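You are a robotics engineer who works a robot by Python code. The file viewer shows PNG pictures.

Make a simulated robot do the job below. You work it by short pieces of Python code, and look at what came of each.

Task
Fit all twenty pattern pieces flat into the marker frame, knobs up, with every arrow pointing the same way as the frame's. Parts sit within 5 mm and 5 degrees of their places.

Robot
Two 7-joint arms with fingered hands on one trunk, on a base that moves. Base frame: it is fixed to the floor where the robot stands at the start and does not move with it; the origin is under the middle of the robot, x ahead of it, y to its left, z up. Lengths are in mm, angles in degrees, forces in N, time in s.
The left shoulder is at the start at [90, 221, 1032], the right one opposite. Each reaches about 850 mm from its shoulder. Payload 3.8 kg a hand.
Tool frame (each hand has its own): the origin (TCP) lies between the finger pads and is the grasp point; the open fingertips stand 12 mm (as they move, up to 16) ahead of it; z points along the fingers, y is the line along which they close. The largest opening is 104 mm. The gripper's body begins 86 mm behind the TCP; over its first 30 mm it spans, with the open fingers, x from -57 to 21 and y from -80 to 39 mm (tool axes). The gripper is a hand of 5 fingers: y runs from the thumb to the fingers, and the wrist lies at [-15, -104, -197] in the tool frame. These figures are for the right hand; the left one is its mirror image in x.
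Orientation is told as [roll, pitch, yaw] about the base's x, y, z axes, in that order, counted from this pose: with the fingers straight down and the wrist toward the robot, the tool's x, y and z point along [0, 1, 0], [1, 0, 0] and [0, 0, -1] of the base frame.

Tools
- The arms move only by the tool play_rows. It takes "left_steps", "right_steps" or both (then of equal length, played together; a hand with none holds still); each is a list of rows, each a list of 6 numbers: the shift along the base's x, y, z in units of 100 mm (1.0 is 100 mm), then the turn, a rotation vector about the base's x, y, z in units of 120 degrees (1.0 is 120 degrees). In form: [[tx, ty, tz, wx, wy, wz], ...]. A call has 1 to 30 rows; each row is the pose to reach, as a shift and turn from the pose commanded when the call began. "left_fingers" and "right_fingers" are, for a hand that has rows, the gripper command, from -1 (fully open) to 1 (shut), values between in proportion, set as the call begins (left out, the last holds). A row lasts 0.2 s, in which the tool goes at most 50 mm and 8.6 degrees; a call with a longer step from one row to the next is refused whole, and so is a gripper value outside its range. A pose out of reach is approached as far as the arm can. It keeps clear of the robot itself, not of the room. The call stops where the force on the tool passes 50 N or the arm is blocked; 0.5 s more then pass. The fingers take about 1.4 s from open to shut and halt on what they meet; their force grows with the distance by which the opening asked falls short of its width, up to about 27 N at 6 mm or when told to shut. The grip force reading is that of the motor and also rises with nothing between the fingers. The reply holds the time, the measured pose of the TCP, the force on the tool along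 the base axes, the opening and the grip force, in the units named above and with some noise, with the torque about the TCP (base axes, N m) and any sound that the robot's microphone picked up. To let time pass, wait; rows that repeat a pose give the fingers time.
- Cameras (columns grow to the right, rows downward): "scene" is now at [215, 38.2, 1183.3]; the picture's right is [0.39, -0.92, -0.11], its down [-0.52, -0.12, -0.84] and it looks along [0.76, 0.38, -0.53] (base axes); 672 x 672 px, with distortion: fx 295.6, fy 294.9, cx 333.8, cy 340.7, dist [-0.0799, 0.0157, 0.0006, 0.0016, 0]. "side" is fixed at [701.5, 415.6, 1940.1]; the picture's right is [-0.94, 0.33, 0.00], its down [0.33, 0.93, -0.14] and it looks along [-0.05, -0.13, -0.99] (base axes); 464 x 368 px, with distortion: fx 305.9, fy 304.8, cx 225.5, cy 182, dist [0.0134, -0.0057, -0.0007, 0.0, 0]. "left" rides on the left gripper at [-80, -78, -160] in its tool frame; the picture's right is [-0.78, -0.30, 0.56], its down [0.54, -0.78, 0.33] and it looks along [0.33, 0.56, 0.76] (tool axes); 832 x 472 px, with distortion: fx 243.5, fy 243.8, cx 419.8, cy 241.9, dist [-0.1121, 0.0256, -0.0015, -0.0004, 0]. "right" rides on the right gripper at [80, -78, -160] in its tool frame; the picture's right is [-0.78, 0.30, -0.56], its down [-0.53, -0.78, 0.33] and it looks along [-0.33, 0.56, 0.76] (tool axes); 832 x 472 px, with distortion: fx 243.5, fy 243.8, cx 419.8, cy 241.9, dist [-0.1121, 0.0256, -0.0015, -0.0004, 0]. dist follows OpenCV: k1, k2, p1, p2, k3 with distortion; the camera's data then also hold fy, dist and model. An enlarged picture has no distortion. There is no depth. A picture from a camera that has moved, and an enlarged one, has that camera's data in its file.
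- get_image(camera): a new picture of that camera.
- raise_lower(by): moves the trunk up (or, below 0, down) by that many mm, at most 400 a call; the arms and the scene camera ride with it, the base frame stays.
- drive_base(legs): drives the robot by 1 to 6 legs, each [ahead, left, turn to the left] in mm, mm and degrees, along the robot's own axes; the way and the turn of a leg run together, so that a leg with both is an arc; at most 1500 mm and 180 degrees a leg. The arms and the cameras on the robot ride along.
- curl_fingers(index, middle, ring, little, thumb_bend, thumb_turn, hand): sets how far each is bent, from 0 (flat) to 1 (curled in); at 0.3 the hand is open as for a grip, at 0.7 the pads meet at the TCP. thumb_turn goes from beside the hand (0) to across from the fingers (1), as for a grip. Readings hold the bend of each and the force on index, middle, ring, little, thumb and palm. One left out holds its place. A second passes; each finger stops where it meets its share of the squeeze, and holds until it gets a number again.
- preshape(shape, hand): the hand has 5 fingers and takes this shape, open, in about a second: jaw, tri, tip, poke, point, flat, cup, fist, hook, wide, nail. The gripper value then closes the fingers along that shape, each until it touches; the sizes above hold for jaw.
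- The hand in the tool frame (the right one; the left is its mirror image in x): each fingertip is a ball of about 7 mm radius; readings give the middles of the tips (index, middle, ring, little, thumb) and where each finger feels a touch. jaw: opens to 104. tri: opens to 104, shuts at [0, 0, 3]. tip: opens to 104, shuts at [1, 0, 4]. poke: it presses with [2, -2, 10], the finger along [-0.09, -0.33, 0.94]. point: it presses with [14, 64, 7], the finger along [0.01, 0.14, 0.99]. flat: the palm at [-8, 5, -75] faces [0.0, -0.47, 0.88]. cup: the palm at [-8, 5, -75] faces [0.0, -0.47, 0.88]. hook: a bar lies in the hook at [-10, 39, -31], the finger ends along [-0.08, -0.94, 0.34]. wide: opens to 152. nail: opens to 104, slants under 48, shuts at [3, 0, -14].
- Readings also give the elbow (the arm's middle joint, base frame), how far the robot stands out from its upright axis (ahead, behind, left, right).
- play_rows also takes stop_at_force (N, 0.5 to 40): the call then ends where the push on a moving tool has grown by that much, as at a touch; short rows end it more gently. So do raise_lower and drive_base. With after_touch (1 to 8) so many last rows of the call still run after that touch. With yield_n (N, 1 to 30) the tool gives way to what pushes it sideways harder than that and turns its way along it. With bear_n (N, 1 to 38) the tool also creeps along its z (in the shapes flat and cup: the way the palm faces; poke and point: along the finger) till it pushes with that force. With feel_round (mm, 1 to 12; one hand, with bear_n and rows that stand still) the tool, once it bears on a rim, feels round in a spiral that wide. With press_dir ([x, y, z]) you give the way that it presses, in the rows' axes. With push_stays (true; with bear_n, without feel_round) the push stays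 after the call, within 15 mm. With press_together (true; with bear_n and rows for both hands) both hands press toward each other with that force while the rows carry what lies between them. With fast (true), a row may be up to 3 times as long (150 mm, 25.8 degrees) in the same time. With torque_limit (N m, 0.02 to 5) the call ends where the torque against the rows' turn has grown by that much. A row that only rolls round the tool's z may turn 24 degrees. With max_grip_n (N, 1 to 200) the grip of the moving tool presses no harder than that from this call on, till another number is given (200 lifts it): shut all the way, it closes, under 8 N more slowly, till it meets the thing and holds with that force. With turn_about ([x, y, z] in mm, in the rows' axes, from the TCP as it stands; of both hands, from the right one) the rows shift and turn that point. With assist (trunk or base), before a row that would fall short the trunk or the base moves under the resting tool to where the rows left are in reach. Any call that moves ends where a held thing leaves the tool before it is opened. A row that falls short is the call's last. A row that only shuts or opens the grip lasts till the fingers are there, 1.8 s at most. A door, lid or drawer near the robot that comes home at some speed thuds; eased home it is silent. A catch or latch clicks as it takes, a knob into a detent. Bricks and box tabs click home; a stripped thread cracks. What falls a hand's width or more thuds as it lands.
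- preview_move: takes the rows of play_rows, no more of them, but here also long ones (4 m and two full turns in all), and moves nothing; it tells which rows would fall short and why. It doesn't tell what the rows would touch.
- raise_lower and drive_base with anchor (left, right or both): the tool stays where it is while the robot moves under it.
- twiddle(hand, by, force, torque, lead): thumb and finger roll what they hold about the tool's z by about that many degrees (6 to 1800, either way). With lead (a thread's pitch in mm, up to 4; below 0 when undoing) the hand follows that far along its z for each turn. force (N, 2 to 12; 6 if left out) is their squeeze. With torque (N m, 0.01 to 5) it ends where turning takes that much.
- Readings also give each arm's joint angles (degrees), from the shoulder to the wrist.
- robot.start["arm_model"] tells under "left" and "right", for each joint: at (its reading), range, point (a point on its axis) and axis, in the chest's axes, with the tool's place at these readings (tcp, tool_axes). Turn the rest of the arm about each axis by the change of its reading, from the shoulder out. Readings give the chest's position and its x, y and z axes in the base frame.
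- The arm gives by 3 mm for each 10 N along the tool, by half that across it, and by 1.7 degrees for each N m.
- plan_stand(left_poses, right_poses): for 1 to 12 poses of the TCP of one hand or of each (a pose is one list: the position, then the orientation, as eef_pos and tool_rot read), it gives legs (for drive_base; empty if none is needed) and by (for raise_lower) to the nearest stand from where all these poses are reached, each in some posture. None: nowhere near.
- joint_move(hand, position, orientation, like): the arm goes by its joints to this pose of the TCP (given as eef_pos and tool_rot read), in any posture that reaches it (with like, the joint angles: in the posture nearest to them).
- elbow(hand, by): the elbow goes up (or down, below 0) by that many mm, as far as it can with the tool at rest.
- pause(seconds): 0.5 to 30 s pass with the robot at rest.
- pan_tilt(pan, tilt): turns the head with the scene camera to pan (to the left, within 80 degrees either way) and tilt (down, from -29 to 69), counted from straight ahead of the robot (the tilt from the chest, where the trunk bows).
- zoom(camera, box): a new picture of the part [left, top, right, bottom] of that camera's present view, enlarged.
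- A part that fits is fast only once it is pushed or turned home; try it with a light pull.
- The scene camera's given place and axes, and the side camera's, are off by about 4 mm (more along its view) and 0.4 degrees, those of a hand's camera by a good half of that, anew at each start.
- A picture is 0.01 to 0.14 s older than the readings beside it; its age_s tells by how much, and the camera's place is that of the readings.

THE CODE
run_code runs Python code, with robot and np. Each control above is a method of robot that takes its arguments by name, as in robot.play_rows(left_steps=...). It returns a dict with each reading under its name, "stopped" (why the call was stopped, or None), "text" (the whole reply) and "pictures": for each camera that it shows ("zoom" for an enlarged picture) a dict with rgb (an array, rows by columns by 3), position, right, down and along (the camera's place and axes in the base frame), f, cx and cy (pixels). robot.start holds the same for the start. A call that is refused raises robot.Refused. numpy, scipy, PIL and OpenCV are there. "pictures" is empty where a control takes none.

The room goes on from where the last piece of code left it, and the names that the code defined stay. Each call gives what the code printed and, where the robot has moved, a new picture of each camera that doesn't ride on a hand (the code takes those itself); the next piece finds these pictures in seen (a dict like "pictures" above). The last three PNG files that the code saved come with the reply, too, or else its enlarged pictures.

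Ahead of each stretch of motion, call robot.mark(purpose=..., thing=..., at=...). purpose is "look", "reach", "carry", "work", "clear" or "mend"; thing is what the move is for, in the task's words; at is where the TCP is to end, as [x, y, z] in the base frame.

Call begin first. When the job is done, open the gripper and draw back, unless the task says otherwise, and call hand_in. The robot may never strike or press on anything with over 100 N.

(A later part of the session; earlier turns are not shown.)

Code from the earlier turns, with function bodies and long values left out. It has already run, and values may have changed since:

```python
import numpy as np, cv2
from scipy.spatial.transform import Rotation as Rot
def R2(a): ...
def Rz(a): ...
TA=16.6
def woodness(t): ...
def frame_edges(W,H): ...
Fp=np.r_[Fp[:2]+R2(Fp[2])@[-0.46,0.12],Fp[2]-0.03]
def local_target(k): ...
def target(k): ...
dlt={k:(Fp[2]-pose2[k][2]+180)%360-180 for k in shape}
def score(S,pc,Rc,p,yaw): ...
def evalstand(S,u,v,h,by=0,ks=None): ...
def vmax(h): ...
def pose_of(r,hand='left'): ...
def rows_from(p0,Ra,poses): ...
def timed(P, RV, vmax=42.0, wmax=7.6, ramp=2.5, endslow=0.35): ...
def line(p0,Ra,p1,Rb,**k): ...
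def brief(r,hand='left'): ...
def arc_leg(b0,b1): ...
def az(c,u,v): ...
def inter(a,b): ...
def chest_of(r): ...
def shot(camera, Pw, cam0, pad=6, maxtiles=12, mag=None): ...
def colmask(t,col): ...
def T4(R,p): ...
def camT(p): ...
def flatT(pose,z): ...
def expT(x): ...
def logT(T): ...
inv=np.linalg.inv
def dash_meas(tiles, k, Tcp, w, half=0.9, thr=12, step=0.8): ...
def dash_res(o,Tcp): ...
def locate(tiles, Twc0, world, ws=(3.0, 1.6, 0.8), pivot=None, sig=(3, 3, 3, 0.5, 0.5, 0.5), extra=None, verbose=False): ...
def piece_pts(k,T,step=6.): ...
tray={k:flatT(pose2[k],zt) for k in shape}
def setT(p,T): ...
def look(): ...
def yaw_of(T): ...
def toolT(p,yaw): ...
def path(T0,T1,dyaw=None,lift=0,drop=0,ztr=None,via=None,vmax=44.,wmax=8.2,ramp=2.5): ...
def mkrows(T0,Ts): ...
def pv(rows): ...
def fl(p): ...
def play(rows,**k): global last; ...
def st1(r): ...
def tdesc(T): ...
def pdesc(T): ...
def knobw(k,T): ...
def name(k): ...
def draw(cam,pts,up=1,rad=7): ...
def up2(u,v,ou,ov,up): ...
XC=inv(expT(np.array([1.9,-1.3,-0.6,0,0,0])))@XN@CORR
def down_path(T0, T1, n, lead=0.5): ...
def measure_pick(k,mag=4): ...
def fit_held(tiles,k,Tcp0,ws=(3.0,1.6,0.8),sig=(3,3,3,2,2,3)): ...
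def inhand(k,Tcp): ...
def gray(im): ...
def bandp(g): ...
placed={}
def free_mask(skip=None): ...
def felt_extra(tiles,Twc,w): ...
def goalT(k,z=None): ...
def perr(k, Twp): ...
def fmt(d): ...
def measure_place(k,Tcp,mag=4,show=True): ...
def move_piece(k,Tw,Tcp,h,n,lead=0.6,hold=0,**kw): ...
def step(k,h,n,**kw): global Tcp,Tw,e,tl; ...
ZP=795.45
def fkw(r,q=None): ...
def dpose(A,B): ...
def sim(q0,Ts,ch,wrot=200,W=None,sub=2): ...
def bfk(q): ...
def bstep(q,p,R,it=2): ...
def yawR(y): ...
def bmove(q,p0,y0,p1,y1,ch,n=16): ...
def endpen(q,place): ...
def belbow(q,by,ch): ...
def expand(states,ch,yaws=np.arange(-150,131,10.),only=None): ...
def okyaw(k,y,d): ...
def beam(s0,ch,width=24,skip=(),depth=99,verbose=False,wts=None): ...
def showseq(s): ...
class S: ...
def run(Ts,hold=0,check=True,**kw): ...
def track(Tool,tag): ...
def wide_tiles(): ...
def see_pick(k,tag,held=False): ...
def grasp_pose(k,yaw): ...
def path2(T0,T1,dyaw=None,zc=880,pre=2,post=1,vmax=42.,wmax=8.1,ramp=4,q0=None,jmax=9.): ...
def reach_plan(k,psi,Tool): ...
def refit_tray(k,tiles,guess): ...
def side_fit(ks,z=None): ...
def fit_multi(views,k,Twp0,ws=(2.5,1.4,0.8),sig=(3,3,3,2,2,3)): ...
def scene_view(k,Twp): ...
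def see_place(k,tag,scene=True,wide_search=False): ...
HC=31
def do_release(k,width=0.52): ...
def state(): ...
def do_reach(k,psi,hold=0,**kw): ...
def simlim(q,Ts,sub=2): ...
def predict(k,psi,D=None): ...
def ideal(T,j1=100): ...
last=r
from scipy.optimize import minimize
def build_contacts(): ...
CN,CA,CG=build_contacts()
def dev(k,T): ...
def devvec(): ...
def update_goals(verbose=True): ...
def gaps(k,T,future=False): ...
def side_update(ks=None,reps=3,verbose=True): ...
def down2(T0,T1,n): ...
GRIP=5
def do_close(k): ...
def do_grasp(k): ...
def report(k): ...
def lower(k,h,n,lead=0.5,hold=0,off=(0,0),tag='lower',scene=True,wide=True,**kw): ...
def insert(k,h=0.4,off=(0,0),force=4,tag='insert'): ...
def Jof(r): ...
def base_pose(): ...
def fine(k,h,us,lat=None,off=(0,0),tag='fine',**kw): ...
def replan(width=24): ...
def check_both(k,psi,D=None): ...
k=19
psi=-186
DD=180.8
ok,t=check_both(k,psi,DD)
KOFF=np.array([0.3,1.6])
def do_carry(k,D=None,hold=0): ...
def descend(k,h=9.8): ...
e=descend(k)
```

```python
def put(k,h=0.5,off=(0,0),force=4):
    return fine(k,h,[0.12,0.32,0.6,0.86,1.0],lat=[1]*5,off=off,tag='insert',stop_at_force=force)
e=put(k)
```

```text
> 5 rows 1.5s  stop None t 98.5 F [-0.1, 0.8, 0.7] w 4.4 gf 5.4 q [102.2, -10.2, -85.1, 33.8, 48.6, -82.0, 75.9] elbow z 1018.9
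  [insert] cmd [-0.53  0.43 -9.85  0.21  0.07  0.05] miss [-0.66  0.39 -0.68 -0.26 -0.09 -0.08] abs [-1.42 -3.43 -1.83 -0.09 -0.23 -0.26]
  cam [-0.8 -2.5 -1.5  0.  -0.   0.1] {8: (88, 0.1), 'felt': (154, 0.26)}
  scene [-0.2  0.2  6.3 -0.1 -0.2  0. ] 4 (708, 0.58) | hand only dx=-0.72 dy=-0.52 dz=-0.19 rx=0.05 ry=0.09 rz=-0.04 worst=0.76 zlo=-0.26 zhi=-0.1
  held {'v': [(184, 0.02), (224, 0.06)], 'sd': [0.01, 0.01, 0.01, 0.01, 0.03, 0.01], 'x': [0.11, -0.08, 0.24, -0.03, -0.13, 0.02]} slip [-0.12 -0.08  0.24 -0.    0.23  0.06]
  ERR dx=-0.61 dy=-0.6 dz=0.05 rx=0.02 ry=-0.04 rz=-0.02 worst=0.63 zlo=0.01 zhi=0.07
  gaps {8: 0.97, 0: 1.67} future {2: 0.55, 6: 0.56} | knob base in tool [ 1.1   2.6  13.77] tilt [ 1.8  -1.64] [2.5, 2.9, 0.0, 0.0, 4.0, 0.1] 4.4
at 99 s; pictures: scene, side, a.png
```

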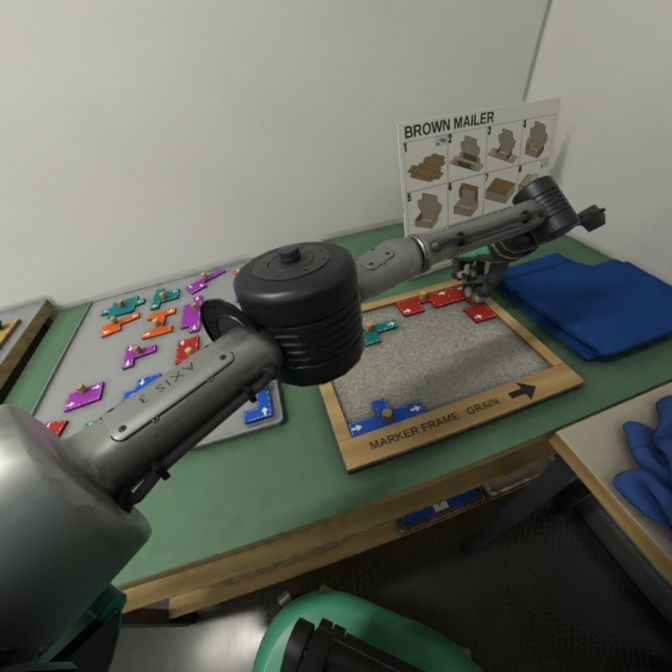

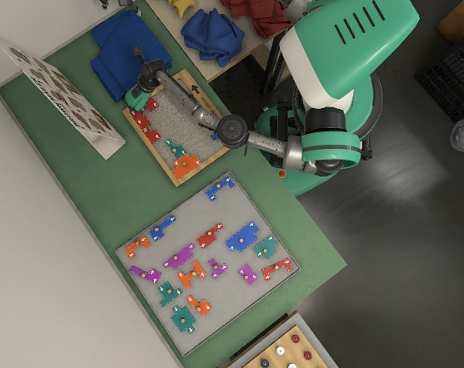

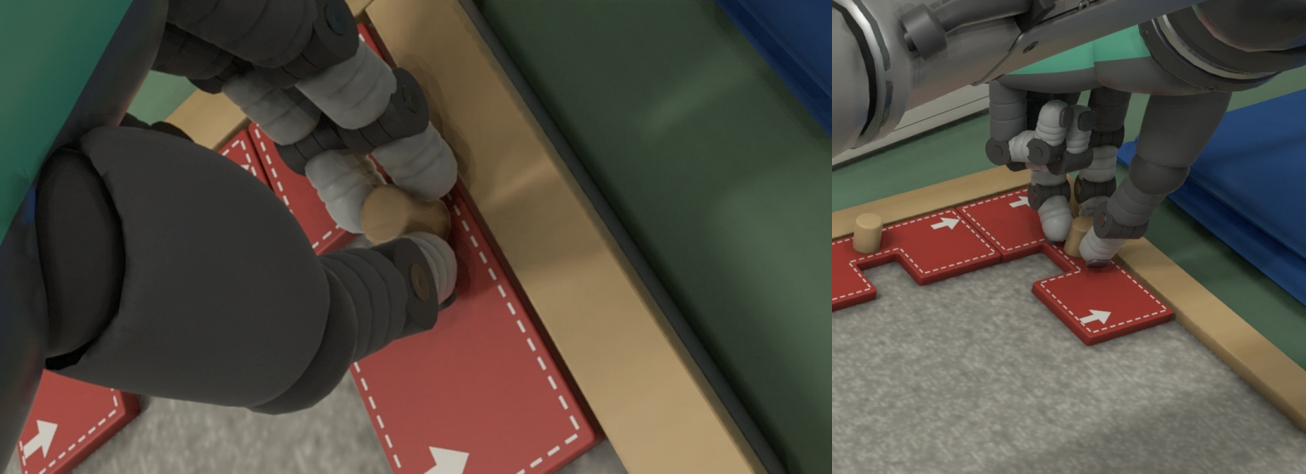

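```python
def nudge(k,off=(0,0),h=0.5,rz=0,rel=True):
    # straight from the measured pose
    G=goalT(k,ZP+h); G[:2,3]+=R2(Fp[2])@np.array(off,float); G[:3,:3]=Rz(rz)@G[:3,:3]; T1=G@inv(XC@S.Tcp)
    S.Tool=S.Tw@inv(XC); d=dpose(T1,S.Tool)
    Ts=[T4(Rot.from_rotvec(np.radians(d[3:])*u).as_matrix()@S.Tool[:3,:3],S.Tool[:3,3]+d[:3]*[u,u,1]) for u in (0.55,1,1)]
    run(Ts,check=False); e=see_place(k,'nudge',wide_search=True); report(k); return e
e=nudge(k,off=(0.2,0.2))
```

```text
> 3 rows 0.7s  stop None t 99.2 F [-0.2, -0.4, 1.9] w 4.5 gf 5.2 q [102.3, -10.6, -85.0, 33.0, 48.6, -81.7, 75.5] elbow z 1016.5
  [nudge] cmd [ 1.01 -0.56  0.45  0.03  0.03  0.02] miss [-0.09  0.61 -0.58 -0.   -0.01 -0.  ] abs [-1.52 -2.82 -2.41 -0.09 -0.25 -0.26]
  cam [-1.5 -2.6 -0.   0.   0.1  0. ] {8: (93, 0.1), 'felt': (150, 0.26)}
  scene [-0.3 -0.1  0.2  0.  -0.  -0. ] 4 (701, 0.51) | hand only dx=-0.51 dy=0.43 dz=-0.28 rx=0.07 ry=0.15 rz=0.05 worst=0.56 zlo=-0.38 zhi=-0.13
  held {'v': [(187, 0.02), (220, 0.05)], 'sd': [0.01, 0.01, 0.01, 0.01, 0.03, 0.01], 'x': [0.13, -0.07, 0.31, -0.06, -0.17, 0.04]} slip [ 0.03  0.07  0.1  -0.01 -0.01  0.1 ]
  ERR dx=-0.38 dy=0.36 dz=0.02 rx=0.01 ry=-0.02 rz=0.09 worst=0.47 zlo=0.0 zhi=0.03
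  gaps {8: 1.1, 0: 0.7} future {2: 1.48, 6: 0.77} | knob base in tool [ 1.09  2.67 13.67] tilt [ 1.81 -1.64] [2.6, 3.1, 0.0, 0.0, 4.7, 0.1] 4.5
at 99 s; pictures: scene, side, a.png
```

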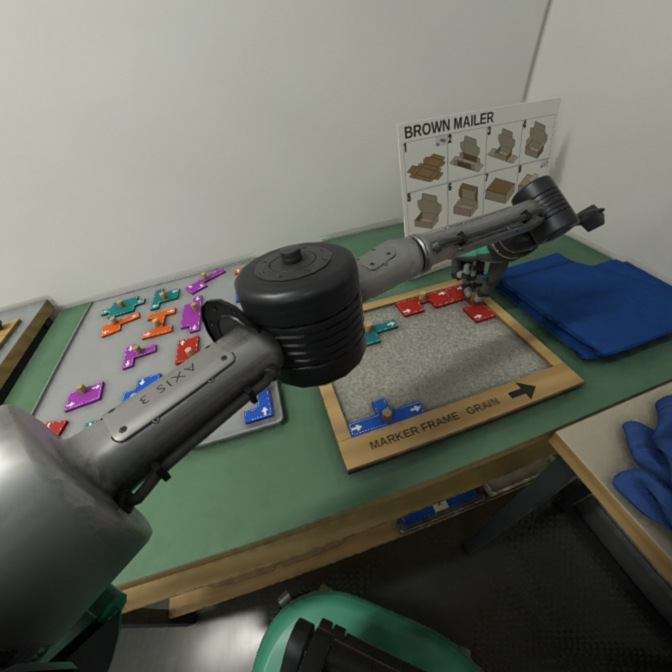

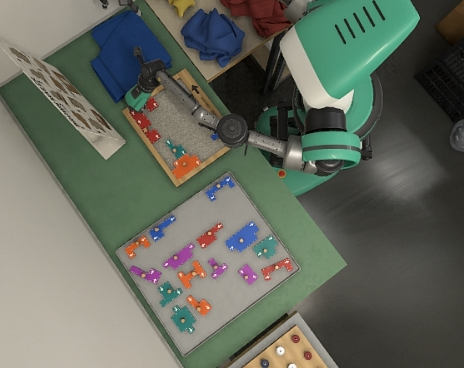

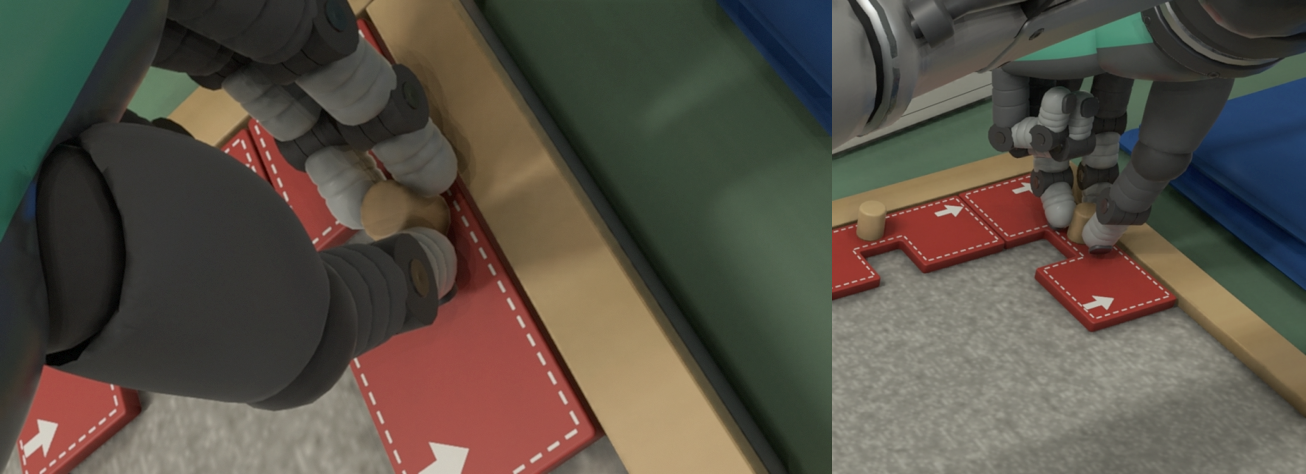

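```python
e=do_release(k,0.52); update_goals()
P0=np.array([760.,250,800])
def feat(T):
    p=T[:3,3]-P0; R=T[:3,:3]
    return np.array([[p[0],-p[1],R[0,0],R[0,1],0,0],[p[1],p[0],R[1,0],R[1,1],0,0],[0,0,0,0,p[0],p[1]]])
def fit_map():
    A=[];b=[]; ch_=0
    for t in S.trk:
        A.append(np.c_[feat(t['V']),np.eye(3)]); b.append(t['V'][:3,3]-np.array(t['r']['left_eef_pos']))
    A=np.vstack(A); b=np.concatenate(b); x=np.linalg.lstsq(A,b,rcond=None)[0]; print('eef',x.round(4),(A@x-b).std().round(2))
    A=[];b=[];c=0;rows_=[]
    for t in S.trk:
        if t['tag']=='joint' or t['r']['stopped']: c+=1
        rows_.append((c,t))
    for c_,t in rows_:
        E=np.zeros((3,3*(c+1))); E[:,3*c_:3*c_+3]=np.eye(3); A.append(np.c_[feat(t['V']),E]); b.append(t['err'][:3])
    A=np.vstack(A); b=np.concatenate(b); y=np.linalg.lstsq(A,b,rcond=None)[0]; print('cmd',y.round(4),(A@y-b).std().round(2))
    return x[:6],y[:6]
xe,yc=fit_map()
```

```text
> 1 rows 1.8s  stop None t 101.0 F [0.4, -0.6, 2.7] w 24.9 gf 0.0 q [102.3, -10.5, -85.0, 33.1, 48.5, -81.7, 75.6] elbow z 1016.5
  [release] cmd [0. 0. 0. 0. 0. 0.] miss [ 0.28 -0.13  0.54 -0.04 -0.12 -0.01] abs [-1.24 -2.95 -1.86 -0.14 -0.36 -0.27]
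  cam [-1.1 -1.5 -2.   0.1  0.  -0. ] {8: (96, 0.09), 'felt': (139, 0.25)}
  scene [ 0.1  0.1  0.1 -0.   0.   0. ] 4 (702, 0.51) | hand only dx=-0.78 dy=0.35 dz=-0.22 rx=0.03 ry=0.08 rz=0.23 worst=1.0 zlo=-0.27 zhi=-0.15
  held {'v': [(205, 0.02), (213, 0.05)], 'sd': [0.01, 0.01, 0.01, 0.01, 0.03, 0.01], 'x': [0.11, -0.07, 0.26, -0.03, -0.14, 0.02]} slip [-0.51 -0.33 -0.53 -0.1   0.03  0.17]
  ERR dx=-0.67 dy=0.28 dz=0.03 rx=0.0 ry=-0.06 rz=0.25 worst=0.9 zlo=-0.01 zhi=0.05
  goals: least gap 0.73 at (5, 13, (-1, 0)) {4: [-0.5, -0.2, -0.0], 5: [0.4, -0.1, 0.2], 6: [-0.5, -0.1, 0.2], 7: [-0.3, -0.0, -0.1], 12: [0.3, 0.1, 0.0], 17: [-0.3, -0.1, 0.0]}
eef [ 0.0055 -0.0028 -0.8047 -0.2521 -0.0026  0.0002  0.0619  0.3014 -1.8856] 0.67
cmd [ 0.0057 -0.0012 -0.7136 -0.7432 -0.0017  0.0002  0.042  -0.184   0.4934 -0.153  -0.0781 -1.6529] 0.53
at 101 s; pictures: scene, side, a.png
```

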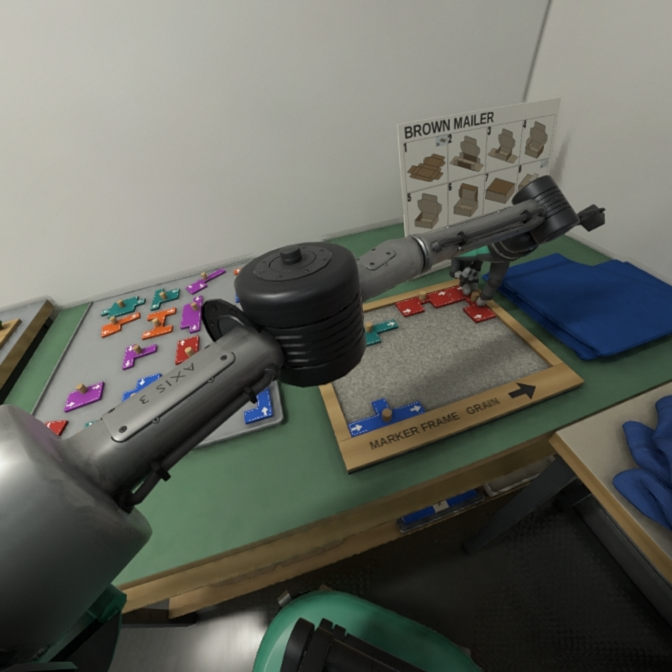

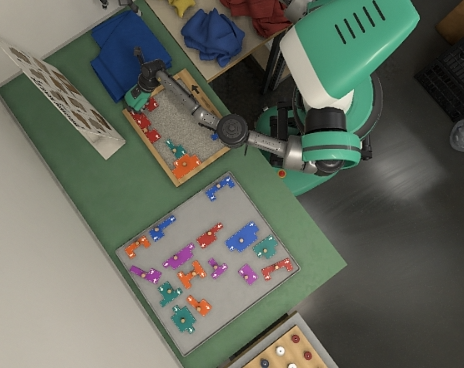

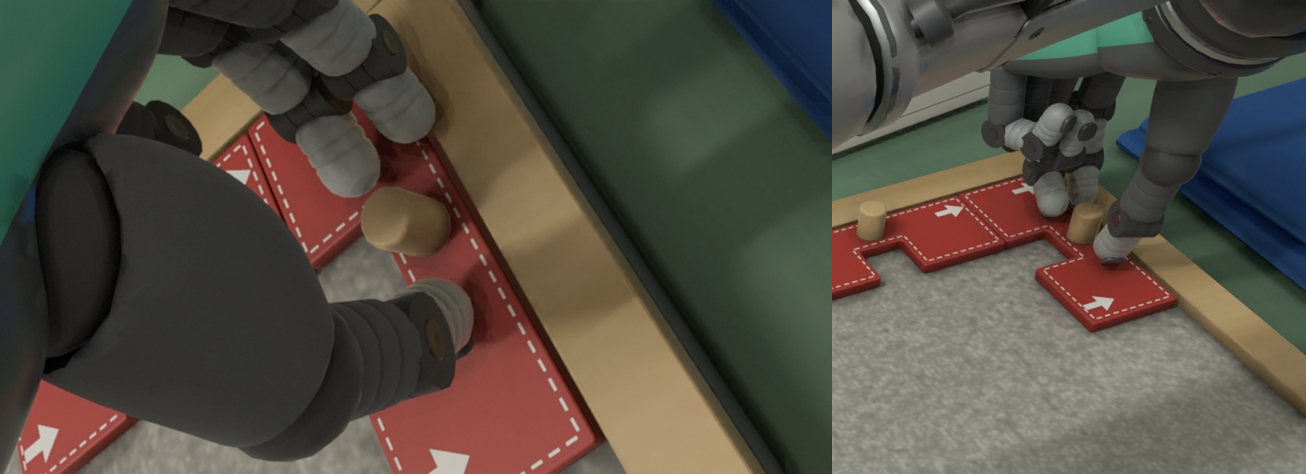

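```python
GZ=14.4; YC=np.array([0.0056,-0.0016,-0.75,-0.6,-0.002,0.0002])
def toR(T):
    T=T.copy(); T[:3,3]-=feat(T)@YC; return T
def run(Ts,hold=0,check=True,**kw):
    Ts=list(Ts)+[Ts[-1]]*hold; rows=mkrows(toR(S.Tool),[toR(T) for T in Ts])
    if check:
        ok,t=pv(rows)
        if not ok: raise RuntimeError(t)
    t0=last['time_s']; qa=np.array(last['left_joint angles']); r=play(rows,**kw)
    d=dpose(Ts[-1],S.Tool); S.cmd=T4(Rot.from_rotvec(np.radians(d[3:])).as_matrix()@S.cmd[:3,:3],S.cmd[:3,3]+d[:3]); S.aim=Ts[-1]; S.d=d; S.qa=qa; S.n=len(rows); S.dt=r['time_s']-t0
    print('> %d rows %.1fs'%(len(rows),S.dt),end=''); st1(r); return r
# restart the error chain in corrected terms
S.Tool=base_pose(); S.cmd=S.Tool.copy(); S.trk_old=S.trk; S.trk=[]
def base_pose(local=True):
    es=[];ws=[]; loc=True
    for t in S.trk[::-1][:14]:
        if t['tag']!='release':
            es.append(t['err']); ws.append((0.85**len(ws)*(0.6 if t['tag'] in ('carry','reach') else 1)) if (loc and local) else 0.08)
        if t['r']['stopped']: break
        if t['tag'] in ('carry','joint','reach'): loc=False
    m=np.average(es,0,ws) if es else np.zeros(6)
    return T4(Rot.from_rotvec(np.radians(m[3:])).as_matrix()@S.cmd[:3,:3],S.cmd[:3,3]+m[:3])
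def do_grasp(k):
    S.Tool=base_pose(); Tg=grasp_pose(k,yaw_of(S.Tool)); n=int(np.clip(np.ceil((S.Tool[2,3]-Tg[2,3])/11),3,7))
    run(down2(S.Tool,Tg,n),check=False); see_pick(k,'down')
    kb=(inv(S.Tool)@np.r_[knobw(k,tray[k]),1])[:3]
    if abs(kb[0]-KOFF[0])>1.8 or abs(kb[1]-KOFF[1])>3.0 or not 12.4<kb[2]<16.2: raise RuntimeError('off the knob %s'%kb)
    do_close(k)
CH=chest_of(last)
for psi in (-25,-20,-15): predict(3,psi)
for psi in (-90,-70,-50): predict(7,psi)
```

```text
3 -25 rows 25 26 pick [ 96.  51. -68.  25.  85. -54. -18.] place [ 118.   36. -106.  121.   80. -112.  158.] minmargin [46. 10. 41. 21. 79.  0. 14.] err 0.0 elbow 1008 1011 1078
3 -20 rows 25 25 pick [ 95.  53. -70.  31.  81. -53.  -7.] place [ 119.   34. -108.  119.   84. -111.  162.] minmargin [44. 10. 39. 23. 76.  0. 10.] err 0.0 elbow 1006 1009 1084
3 -15 rows 24 25 pick [ 95.  55. -72.  35.  77. -53.   2.] place [ 120.   33. -109.  117.   87. -111.  166.] minmargin [42. 10. 38. 25. 73.  0.  6.] err 0.0 elbow 1006 1009 1089
7 -90 rows 28 25 pick [ 89.  67. -66.  44. 116. -83. -79.] place [ 95.  39. -81.  98.  45. -96.  93.] minmargin [62. 10. 62. 27. 48. 16. 79.] err 0.0 elbow 1003 992 992
7 -70 rows 26 24 pick [ 87.  78. -71.  63. 116. -65. -56.] place [  96.   32.  -81.   90.   46. -108.  108.] minmargin [62. 10. 62. 27. 48.  4. 64.] err 0.0 elbow 1013 991 991
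7 -50 rows 25 23 pick [ 89.  84. -77.  76. 105. -52. -27.] place [ 103.   25.  -90.   79.   58. -112.  126.] minmargin [62. 10. 57. 27. 59.  0. 46.] err 0.0 elbow 1020 1019 1019
at 101 s; pictures: none, as the robot has not moved
```

```python
def pick(k,psi,D=None,upd=()):
    ok,t=check_both(k,psi,D); assert ok,t
    S.Tool=base_pose(local=False)
    do_reach(k,psi,left_fingers=0.5)
    if upd: side_update(list(upd),reps=2); update_goals()
    do_grasp(k)
k=3
pick(3,-20,upd=[19,8])
```

```text
> 25 rows 5.4s  stop None t 106.4 F [-0.2, -0.3, 0.0] w 24.2 gf 0.0 q [98.4, 54.2, -67.4, 32.5, 77.9, -57.8, -6.6] elbow z 1016.0
  [reach] cmd [189.49 613.68  21.1   -1.76  -1.71 -12.55] miss [1.53 0.51 0.03 0.06 0.02 0.04] abs [1.53 0.51 0.03 0.06 0.02 0.04]
  knob in tool [-0.34  0.12 42.03] [ 1.7  1.8  0.2  0.  -0.2  0. ] (264, 0.01)
  side 19 [-0.8  -0.05  0.34] change [ 0.06 -0.18  0.  ] n 453 mad 0.04
  side 8 [-0.63 -0.46 -0.06] change [ 0.04 -0.1   0.02] n 482 mad 0.04
  goals: least gap 0.73 at (5, 13, (-1, 0)) {4: [-0.5, -0.3, -0.1], 5: [0.4, -0.1, 0.2], 6: [-0.4, -0.2, 0.2], 7: [-0.3, -0.0, -0.1], 11: [-0.1, -0.2, -0.0], 12: [0.3, 0.1, 0.0], 17: [-0.2, -0.2, 0.0]}
> 3 rows 0.9s  stop None t 107.3 F [-0.6, -0.5, 0.2] w 24.2 gf 0.1 q [94.7, 54.7, -69.1, 33.9, 80.2, -54.0, -5.7] elbow z 1003.5
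  [down] cmd [ -1.53  -0.51 -27.63  -0.06  -0.02   0.  ] miss [-0.4  -1.82 -0.6   0.04  0.02 -0.01] abs [ 1.13 -1.32 -0.57  0.1   0.05  0.03]
  knob in tool [ 2.14  1.9  13.8 ] [ 2.2  1.7 -0.5  0.1 -0.1 -0. ] (197, 0.01)
Traceback (most recent call last):
  File "code88", line 9, in <module>
    pick(3,-20,upd=[19,8])
    ~~~~^^^^^^^^^^^^^^^^^^
  File "code88", line 7, in pick
    do_grasp(k)
    ~~~~~~~~^^^
  File "code87", line 28, in do_grasp
    if abs(kb[0]-KOFF[0])>1.8 or abs(kb[1]-KOFF[1])>3.0 or not 12.4<kb[2]<16.2: raise RuntimeError('off the knob %s'%kb)
                                                                                ^^^^^^^^^^^^^^^^^^^^^^^^^^^^^^^^^^^^^^^^
RuntimeError: off the knob [ 2.1356831   1.89686712 13.80098322]
at 107 s; pictures: scene, side, 527_zoom.png, 530_zoom.png, 531_zoom.png
```

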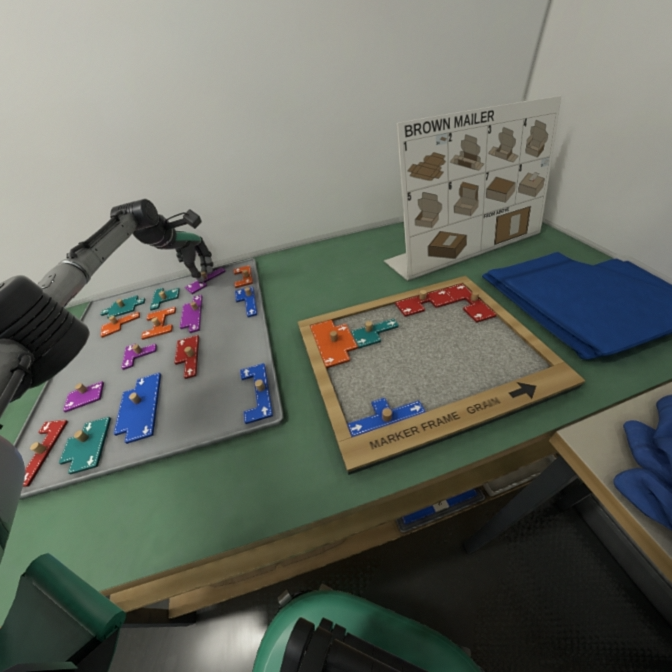

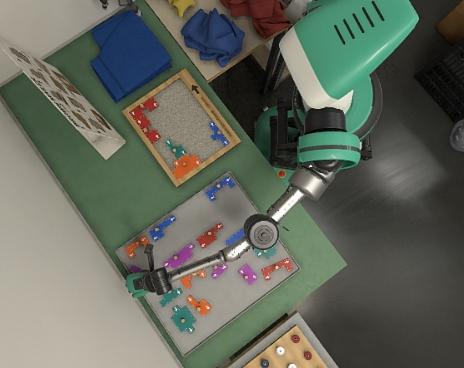

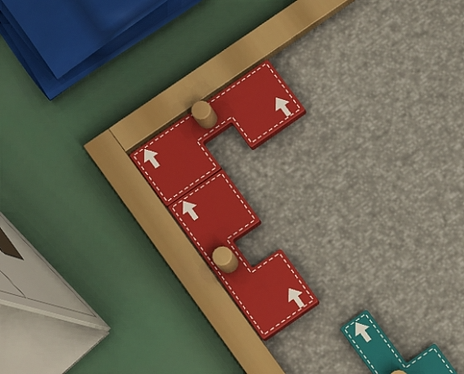

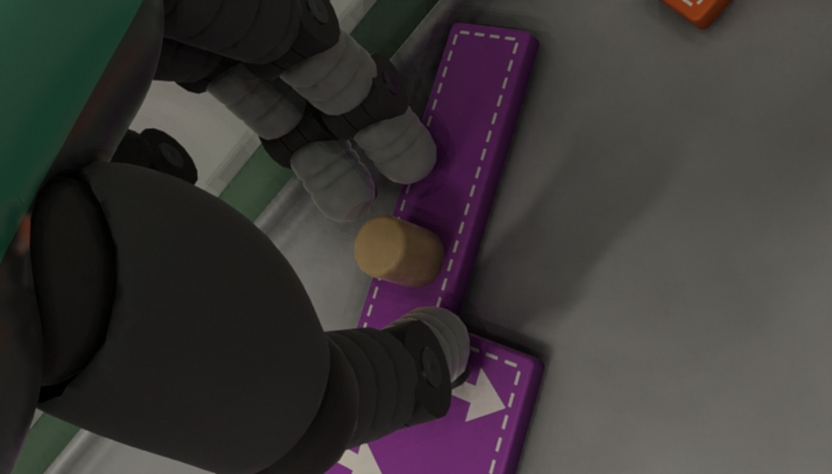

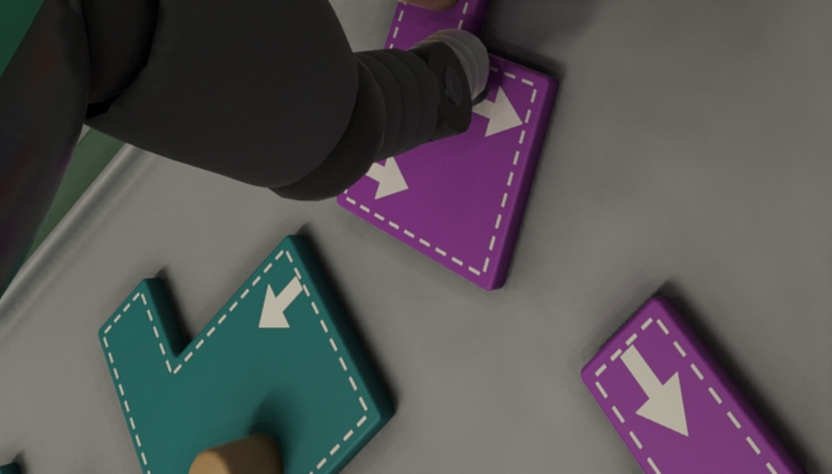

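```python
def do_close(k):
    kb=(inv(S.Tool)@np.r_[knobw(k,tray[k]),1])[:3]; Ts=[S.Tool]
    if abs(kb[0]-KOFF[0])>1.3 or not 13.2<kb[2]<15.6:
        T=S.Tool.copy(); T[:3,3]+=0.8*S.Tool[:3,:3]@(kb-np.r_[KOFF,GZ]); Ts=[T,T]
    run(Ts,check=False,left_fingers=1,max_grip_n=GRIP); S.Tool=Ts[-1]; print('  ',last['left_finger forces']); see_pick(k,'close',held=True)
def do_grasp(k):
    S.Tool=base_pose(); Tg=grasp_pose(k,yaw_of(S.Tool)); n=int(np.clip(np.ceil((S.Tool[2,3]-Tg[2,3])/11),3,7))
    run(down2(S.Tool,Tg,n),check=False); see_pick(k,'down')
    kb=(inv(S.Tool)@np.r_[knobw(k,tray[k]),1])[:3]
    if abs(kb[0]-KOFF[0])>3.2 or abs(kb[1]-KOFF[1])>3.5 or not 11.8<kb[2]<17.2: raise RuntimeError('off the knob %s'%kb)
    do_close(k)
def carry(k,D=None):
    assert last['left_gripper_width']>1.0 and last['left_finger forces'][4]>1.5
    S.Tool=base_pose(local=False)
    e=do_carry(k,D); assert e['worst']<8 and e['zlo']>22
    return descend(k)
do_close(3)
e=carry(3)
```

```text
> 2 rows 0.9s  stop None t 108.2 F [0.6, 0.1, 0.4] w 0.0 gf 3.2 q [94.9, 54.4, -68.9, 32.9, 80.4, -54.1, -6.4] elbow z 1005.5
   [1.2, 1.3, 0.0, 0.0, 2.2, 0.0]
  held {'n': 205, 'mad': 0.01, 'sd': [0.03, 0.02, 0.05, 0.05, 0.06, 0.03], 'x': [-0.68, 0.87, -0.13, 0.02, -0.0, 0.16]} knob base in tool [ 0.58  2.77 14.41] tilt [ 0.05 -0.04]
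Traceback (most recent call last):
  File "code89", line 19, in <module>
    e=carry(3)
  File "code89", line 14, in carry
    assert last['left_gripper_width']>1.0 and last['left_finger forces'][4]>1.5
           ^^^^^^^^^^^^^^^^^^^^^^^^^^^^^^^^^^^^^^^^^^^^^^^^^^^^^^^^^^^^^^^^^^^^
AssertionError
at 108 s; pictures: scene, side, a.png
```

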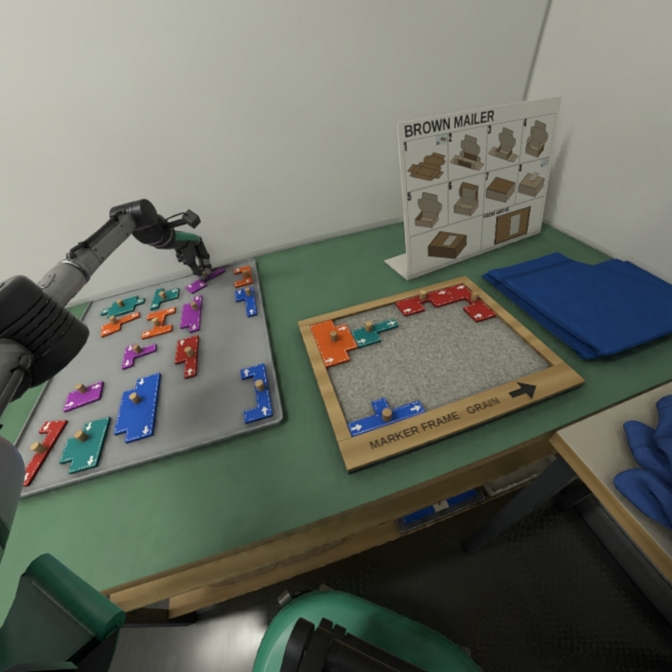

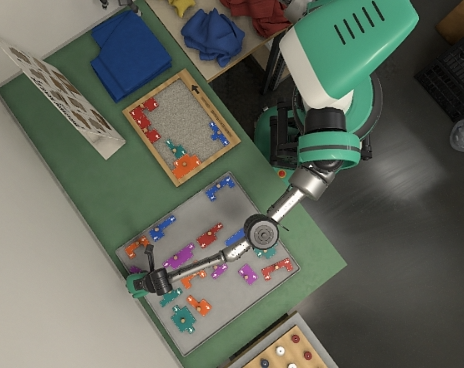

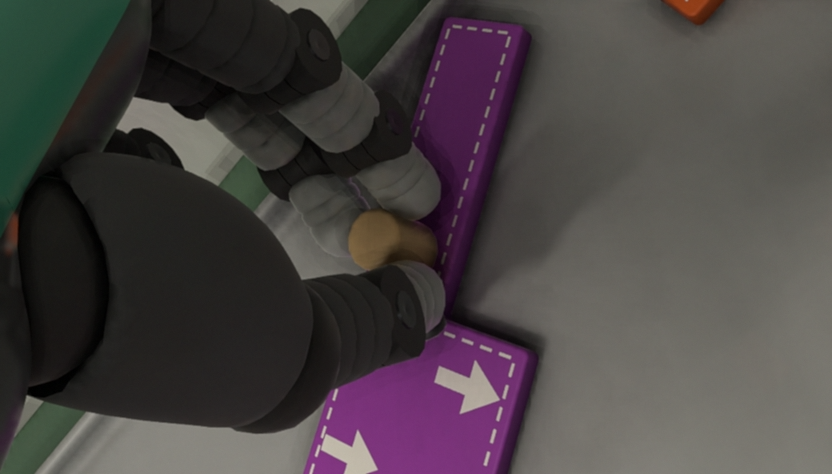

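```python
def carry(k,D=None):
    ff=last['left_finger forces']; assert ff[4]>1.5 and min(ff[:2])>0.4,ff
    S.Tool=base_pose(local=False)
    e=do_carry(k,D); assert e['worst']<8 and e['zlo']>22
    return descend(k)
e=carry(3)
```

```text
> 25 rows 5.6s  stop None t 113.8 F [0.5, 0.3, -0.5] w 3.0 gf 5.4 q [135.0, 31.6, -116.6, 119.9, 94.2, -104.4, 160.1] elbow z 1149.8
  [carry] cmd [-383.24 -350.49   37.44    0.02    0.04   62.32] miss [-0.11  0.79  0.2   0.02 -0.05  0.03] abs [ 1.22  0.39 -0.07  0.02  0.05  0.07]
  cam [ 0.5 -1.4 -0.7 -0.1 -0.   0. ] {10: (309, 0.07), 13: (336, 0.04), 18: (192, 0.04), 8: (13, 0.15), 'felt': (297, 0.39)}
  scene [ 0.   0.1 -1.9  0.1  0.2 -0. ] 4 (568, 0.47) | hand only dx=-0.6 dy=0.49 dz=31.78 rx=-0.07 ry=-1.64 rz=-1.11 worst=1.69 zlo=31.4 zhi=32.8
  held {'v': [(201, 0.03), (102, 0.13)], 'sd': [0.02, 0.01, 0.03, 0.05, 0.06, 0.03], 'x': [-0.02, -0.07, -0.06, 0.23, 0.05, -0.12]} slip [ 0.17  0.29  0.52  0.1  -1.6  -1.25]
  ERR dx=-0.62 dy=0.42 dz=31.72 rx=0.17 ry=-1.59 rz=-1.23 worst=1.82 zlo=31.25 zhi=32.61
  gaps {0: -0.67, 10: 0.81, 13: 1.13} future {1: 0.94, 16: 0.55} | knob base in tool [ 0.26  2.87 13.89] tilt [1.29 0.97] [3.3, 2.8, 0.0, 0.0, 5.3, 0.0] 3.0
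> 4 rows 1.0s  stop None t 114.8 F [0.7, 0.4, -0.9] w 3.0 gf 5.1 q [136.2, 28.2, -121.0, 118.5, 96.0, -101.1, 161.8] elbow z 1151.0
  [lower] cmd [ -0.05  -0.93 -21.93   1.47   0.6    1.23] miss [-0.94  0.59  0.46 -0.18  0.05  0.31] abs [ 0.31  0.81  0.34 -0.15  0.09  0.37]
  cam [-0.6 -0.3  0.4 -0.1 -0.   0.1] {10: (309, 0.07), 13: (314, 0.05), 18: (189, 0.04), 'felt': (254, 0.35)}
  scene [ 0.2  0.  -4.9  0.1  0.2  0. ] 4 (442, 0.44) | hand only dx=-0.81 dy=-0.69 dz=10.27 rx=-0.33 ry=-0.19 rz=0.4 worst=1.2 zlo=9.91 zhi=10.7
  held {'v': [(206, 0.02), (107, 0.11)], 'sd': [0.02, 0.01, 0.03, 0.04, 0.05, 0.03], 'x': [-0.06, -0.07, -0.11, 0.23, 0.09, -0.12]} slip [-0.06  0.   -0.08 -0.    0.06 -0.03]
  ERR dx=-0.87 dy=-0.76 dz=10.17 rx=-0.1 ry=-0.1 rz=0.28 worst=1.14 zlo=10.05 zhi=10.33
  gaps {0: -0.06, 10: 2.22, 13: 0.22} future {1: 1.73, 16: 2.06} | knob base in tool [ 0.3   2.91 13.97] tilt [1.25 0.93] [3.4, 2.8, 0.0, 0.0, 5.4, 0.1] 3.0
at 115 s; pictures: scene, side, a.png
```

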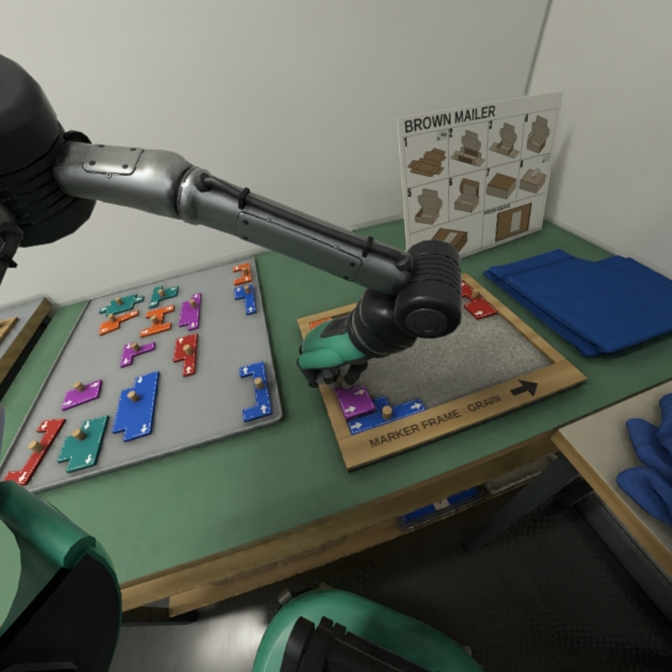

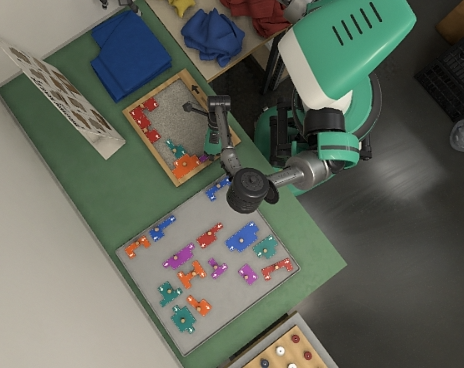

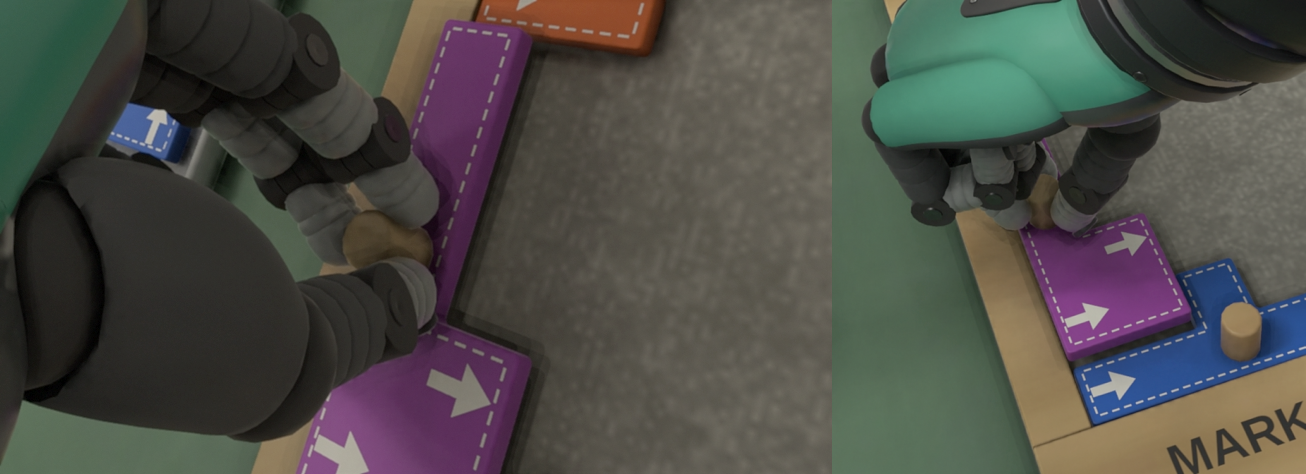

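```python
def entry_dev(k,lim=0.7):
    x=devvec(); g=dev(k,goalT(k)); act=np.array([k in (a,b) and (b if a==k else a) in set(placed)|{0} for a,b,_,_ in CN])
    if not act.any(): return g,9
    x[3*k:3*k+3]=g; A=CA[act]; g0=CG[act]+A@x; Af=A[:,3*k:3*k+3]
    f=lambda y:np.exp(-(g0+Af@y)/0.45).sum()**1*1.0+0.25*(y[0]**2+y[1]**2)+1.0*y[2]**2
    y=minimize(f,np.zeros(3),bounds=[(-lim,lim),(-lim,lim),(-.3,.3)]).x
    return g+y,(g0+Af@y).min()
def devT(k,d,h):
    t=target(k); return flatT(np.r_[t[:2]+R2(Fp[2])@d[:2],t[2]+d[2]],ZP+h)
def put(k,h=0.5,force=4,off=(0,0)):
    en,mg=entry_dev(k); g=dev(k,goalT(k))+np.r_[off,0]; print('  entry',en.round(2),'min gap %.2f'%mg,'goal',g.round(2))
    B0=base_pose(); S.Tool=B0; Tpt=inv(XC@S.Tcp); h0=(B0@XC@S.Tcp)[2,3]-ZP
    hs=[max(h0-1.0,8.3),min(h0-1.5,7.0),4.8,2.6,h+0.5,h]; bl=[0,0,0,0.5,1,1]
    if h0<8.3: hs[0]=h0
    Ts=[devT(k,en+(g-en)*b,hh)@Tpt for hh,b in zip(hs,bl)]
    run(Ts,check=False,stop_at_force=force); e=see_place(k,'insert',wide_search=True); report(k); return e
e=put(3)
```

```text
entry [ 0.57  0.17 -0.05] min gap 1.23 goal [0.12 0.   0.02]
> 6 rows 1.5s  stop None t 116.3 F [0.4, 0.2, 0.5] w 3.1 gf 5.4 q [135.1, 27.8, -121.6, 118.2, 94.8, -100.3, 161.9] elbow z 1145.3
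  [insert] cmd [ 0.57 -0.39 -9.49  0.05 -0.05 -0.16] miss [ 0.39 -0.47  0.06 -0.11  0.09 -0.21] abs [ 1.07  0.1   0.22 -0.18  0.16  0.03]
  cam [-0.5 -0.8 -1.1 -0.1 -0.   0.1] {10: (312, 0.07), 13: (361, 0.06), 18: (188, 0.04), 'felt': (240, 0.4)}
  scene [ 0.2 -0.2 -0.3 -0.   0.  -0. ] 4 (391, 0.48) | hand only dx=0.63 dy=0.29 dz=0.66 rx=-0.34 ry=-0.16 rz=-0.09 worst=0.72 zlo=0.3 zhi=1.08
  held {'v': [(203, 0.02), (111, 0.08)], 'sd': [0.02, 0.01, 0.03, 0.04, 0.05, 0.03], 'x': [-0.04, -0.06, -0.07, 0.18, 0.06, -0.09]} slip [ 0.02  0.02  0.03 -0.05 -0.02  0.04]
  ERR dx=0.6 dy=0.24 dz=0.59 rx=-0.17 ry=-0.1 rz=-0.18 worst=0.77 zlo=0.4 zhi=0.8
  gaps {0: 1.57, 10: 1.2, 13: 1.32} future {1: 0.55, 16: 0.34} | knob base in tool [ 0.28  2.91 13.94] tilt [1.23 0.99] [3.5, 2.9, 0.0, 0.0, 5.5, 0.0] 3.1
at 116 s; pictures: scene, side, a.png
```

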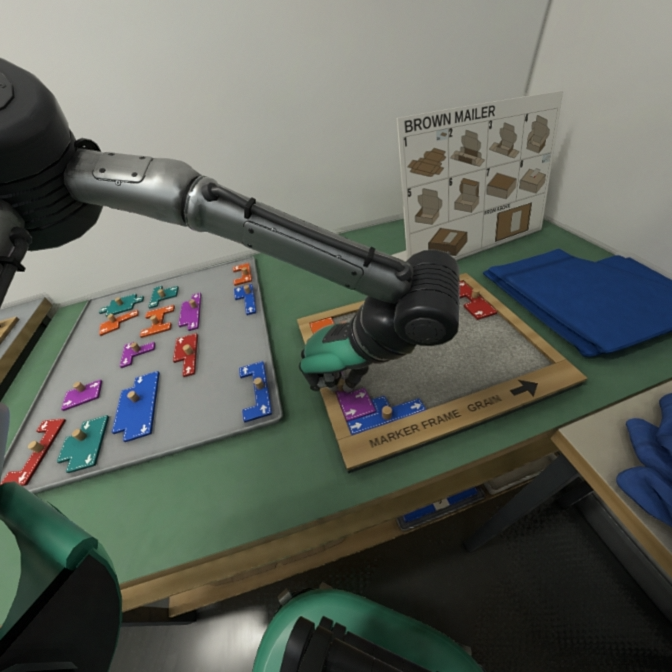

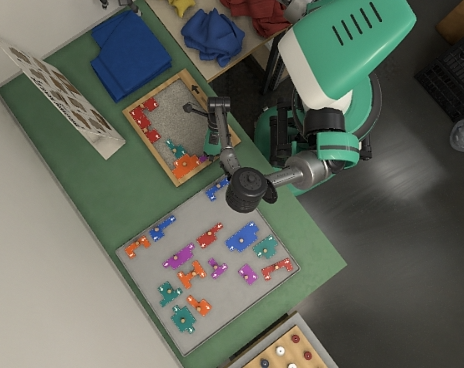

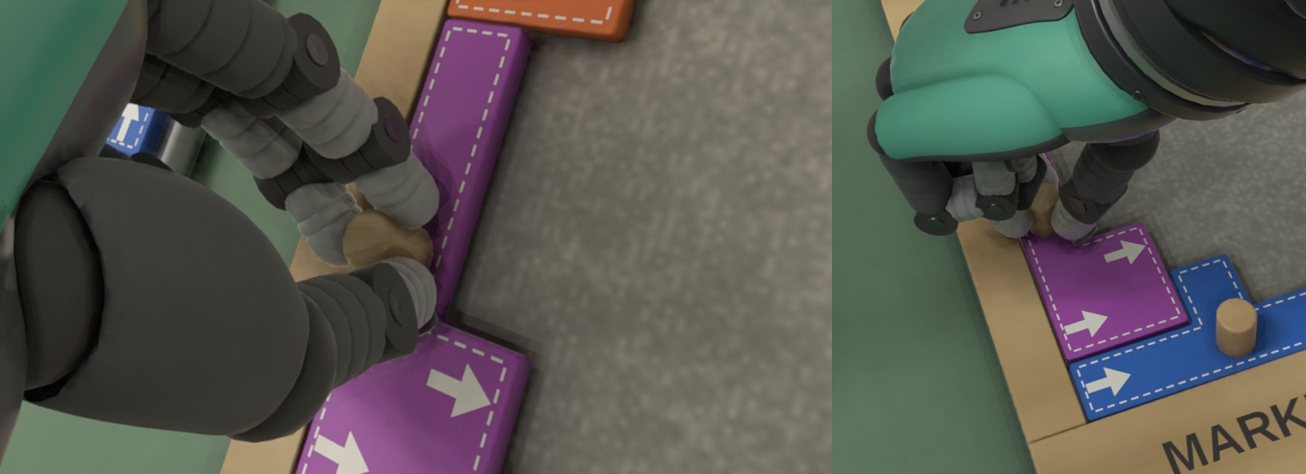

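```python
e=nudge(3,off=(-0.4,-0.1),h=0.35)
```

```text
> 3 rows 0.8s  stop None t 117.1 F [-0.1, 0.8, 0.7] w 3.3 gf 4.7 q [135.0, 27.8, -121.6, 118.2, 95.0, -100.4, 162.3] elbow z 1145.3
  [nudge] cmd [-0.63  0.82 -0.25  0.14 -0.13  0.18] miss [ 0.16 -0.11 -0.53 -0.15  0.09  0.33] abs [ 1.23 -0.02 -0.32 -0.33  0.25  0.36]
  cam [-1.9 -0.9 -0.9 -0.1  0.   0.1] {10: (305, 0.08), 13: (359, 0.06), 18: (188, 0.04), 'felt': (236, 0.39)}
  scene [-0.  -0.1  0.   0.  -0.  -0. ] 4 (392, 0.47) | hand only dx=-0.14 dy=0.08 dz=0.05 rx=-0.04 ry=-0.13 rz=0.03 worst=0.17 zlo=-0.01 zhi=0.16
  held {'v': [(201, 0.02), (111, 0.05)], 'sd': [0.02, 0.01, 0.03, 0.04, 0.05, 0.02], 'x': [-0.03, -0.04, -0.06, 0.12, 0.04, -0.06]} slip [ 0.05  0.07  0.19  0.21  0.03 -0.37]
  ERR dx=-0.18 dy=0.04 dz=-0.01 rx=0.09 ry=-0.09 rz=-0.04 worst=0.21 zlo=-0.11 zhi=0.09
  gaps {0: 0.93, 10: 1.43, 13: 1.09} future {1: 1.1, 16: 1.27} | knob base in tool [ 0.2   2.93 13.75] tilt [1.35 0.82] [4.1, 3.3, 0.0, 0.0, 5.5, 0.0] 3.3
at 117 s; pictures: scene, side, a.png
```

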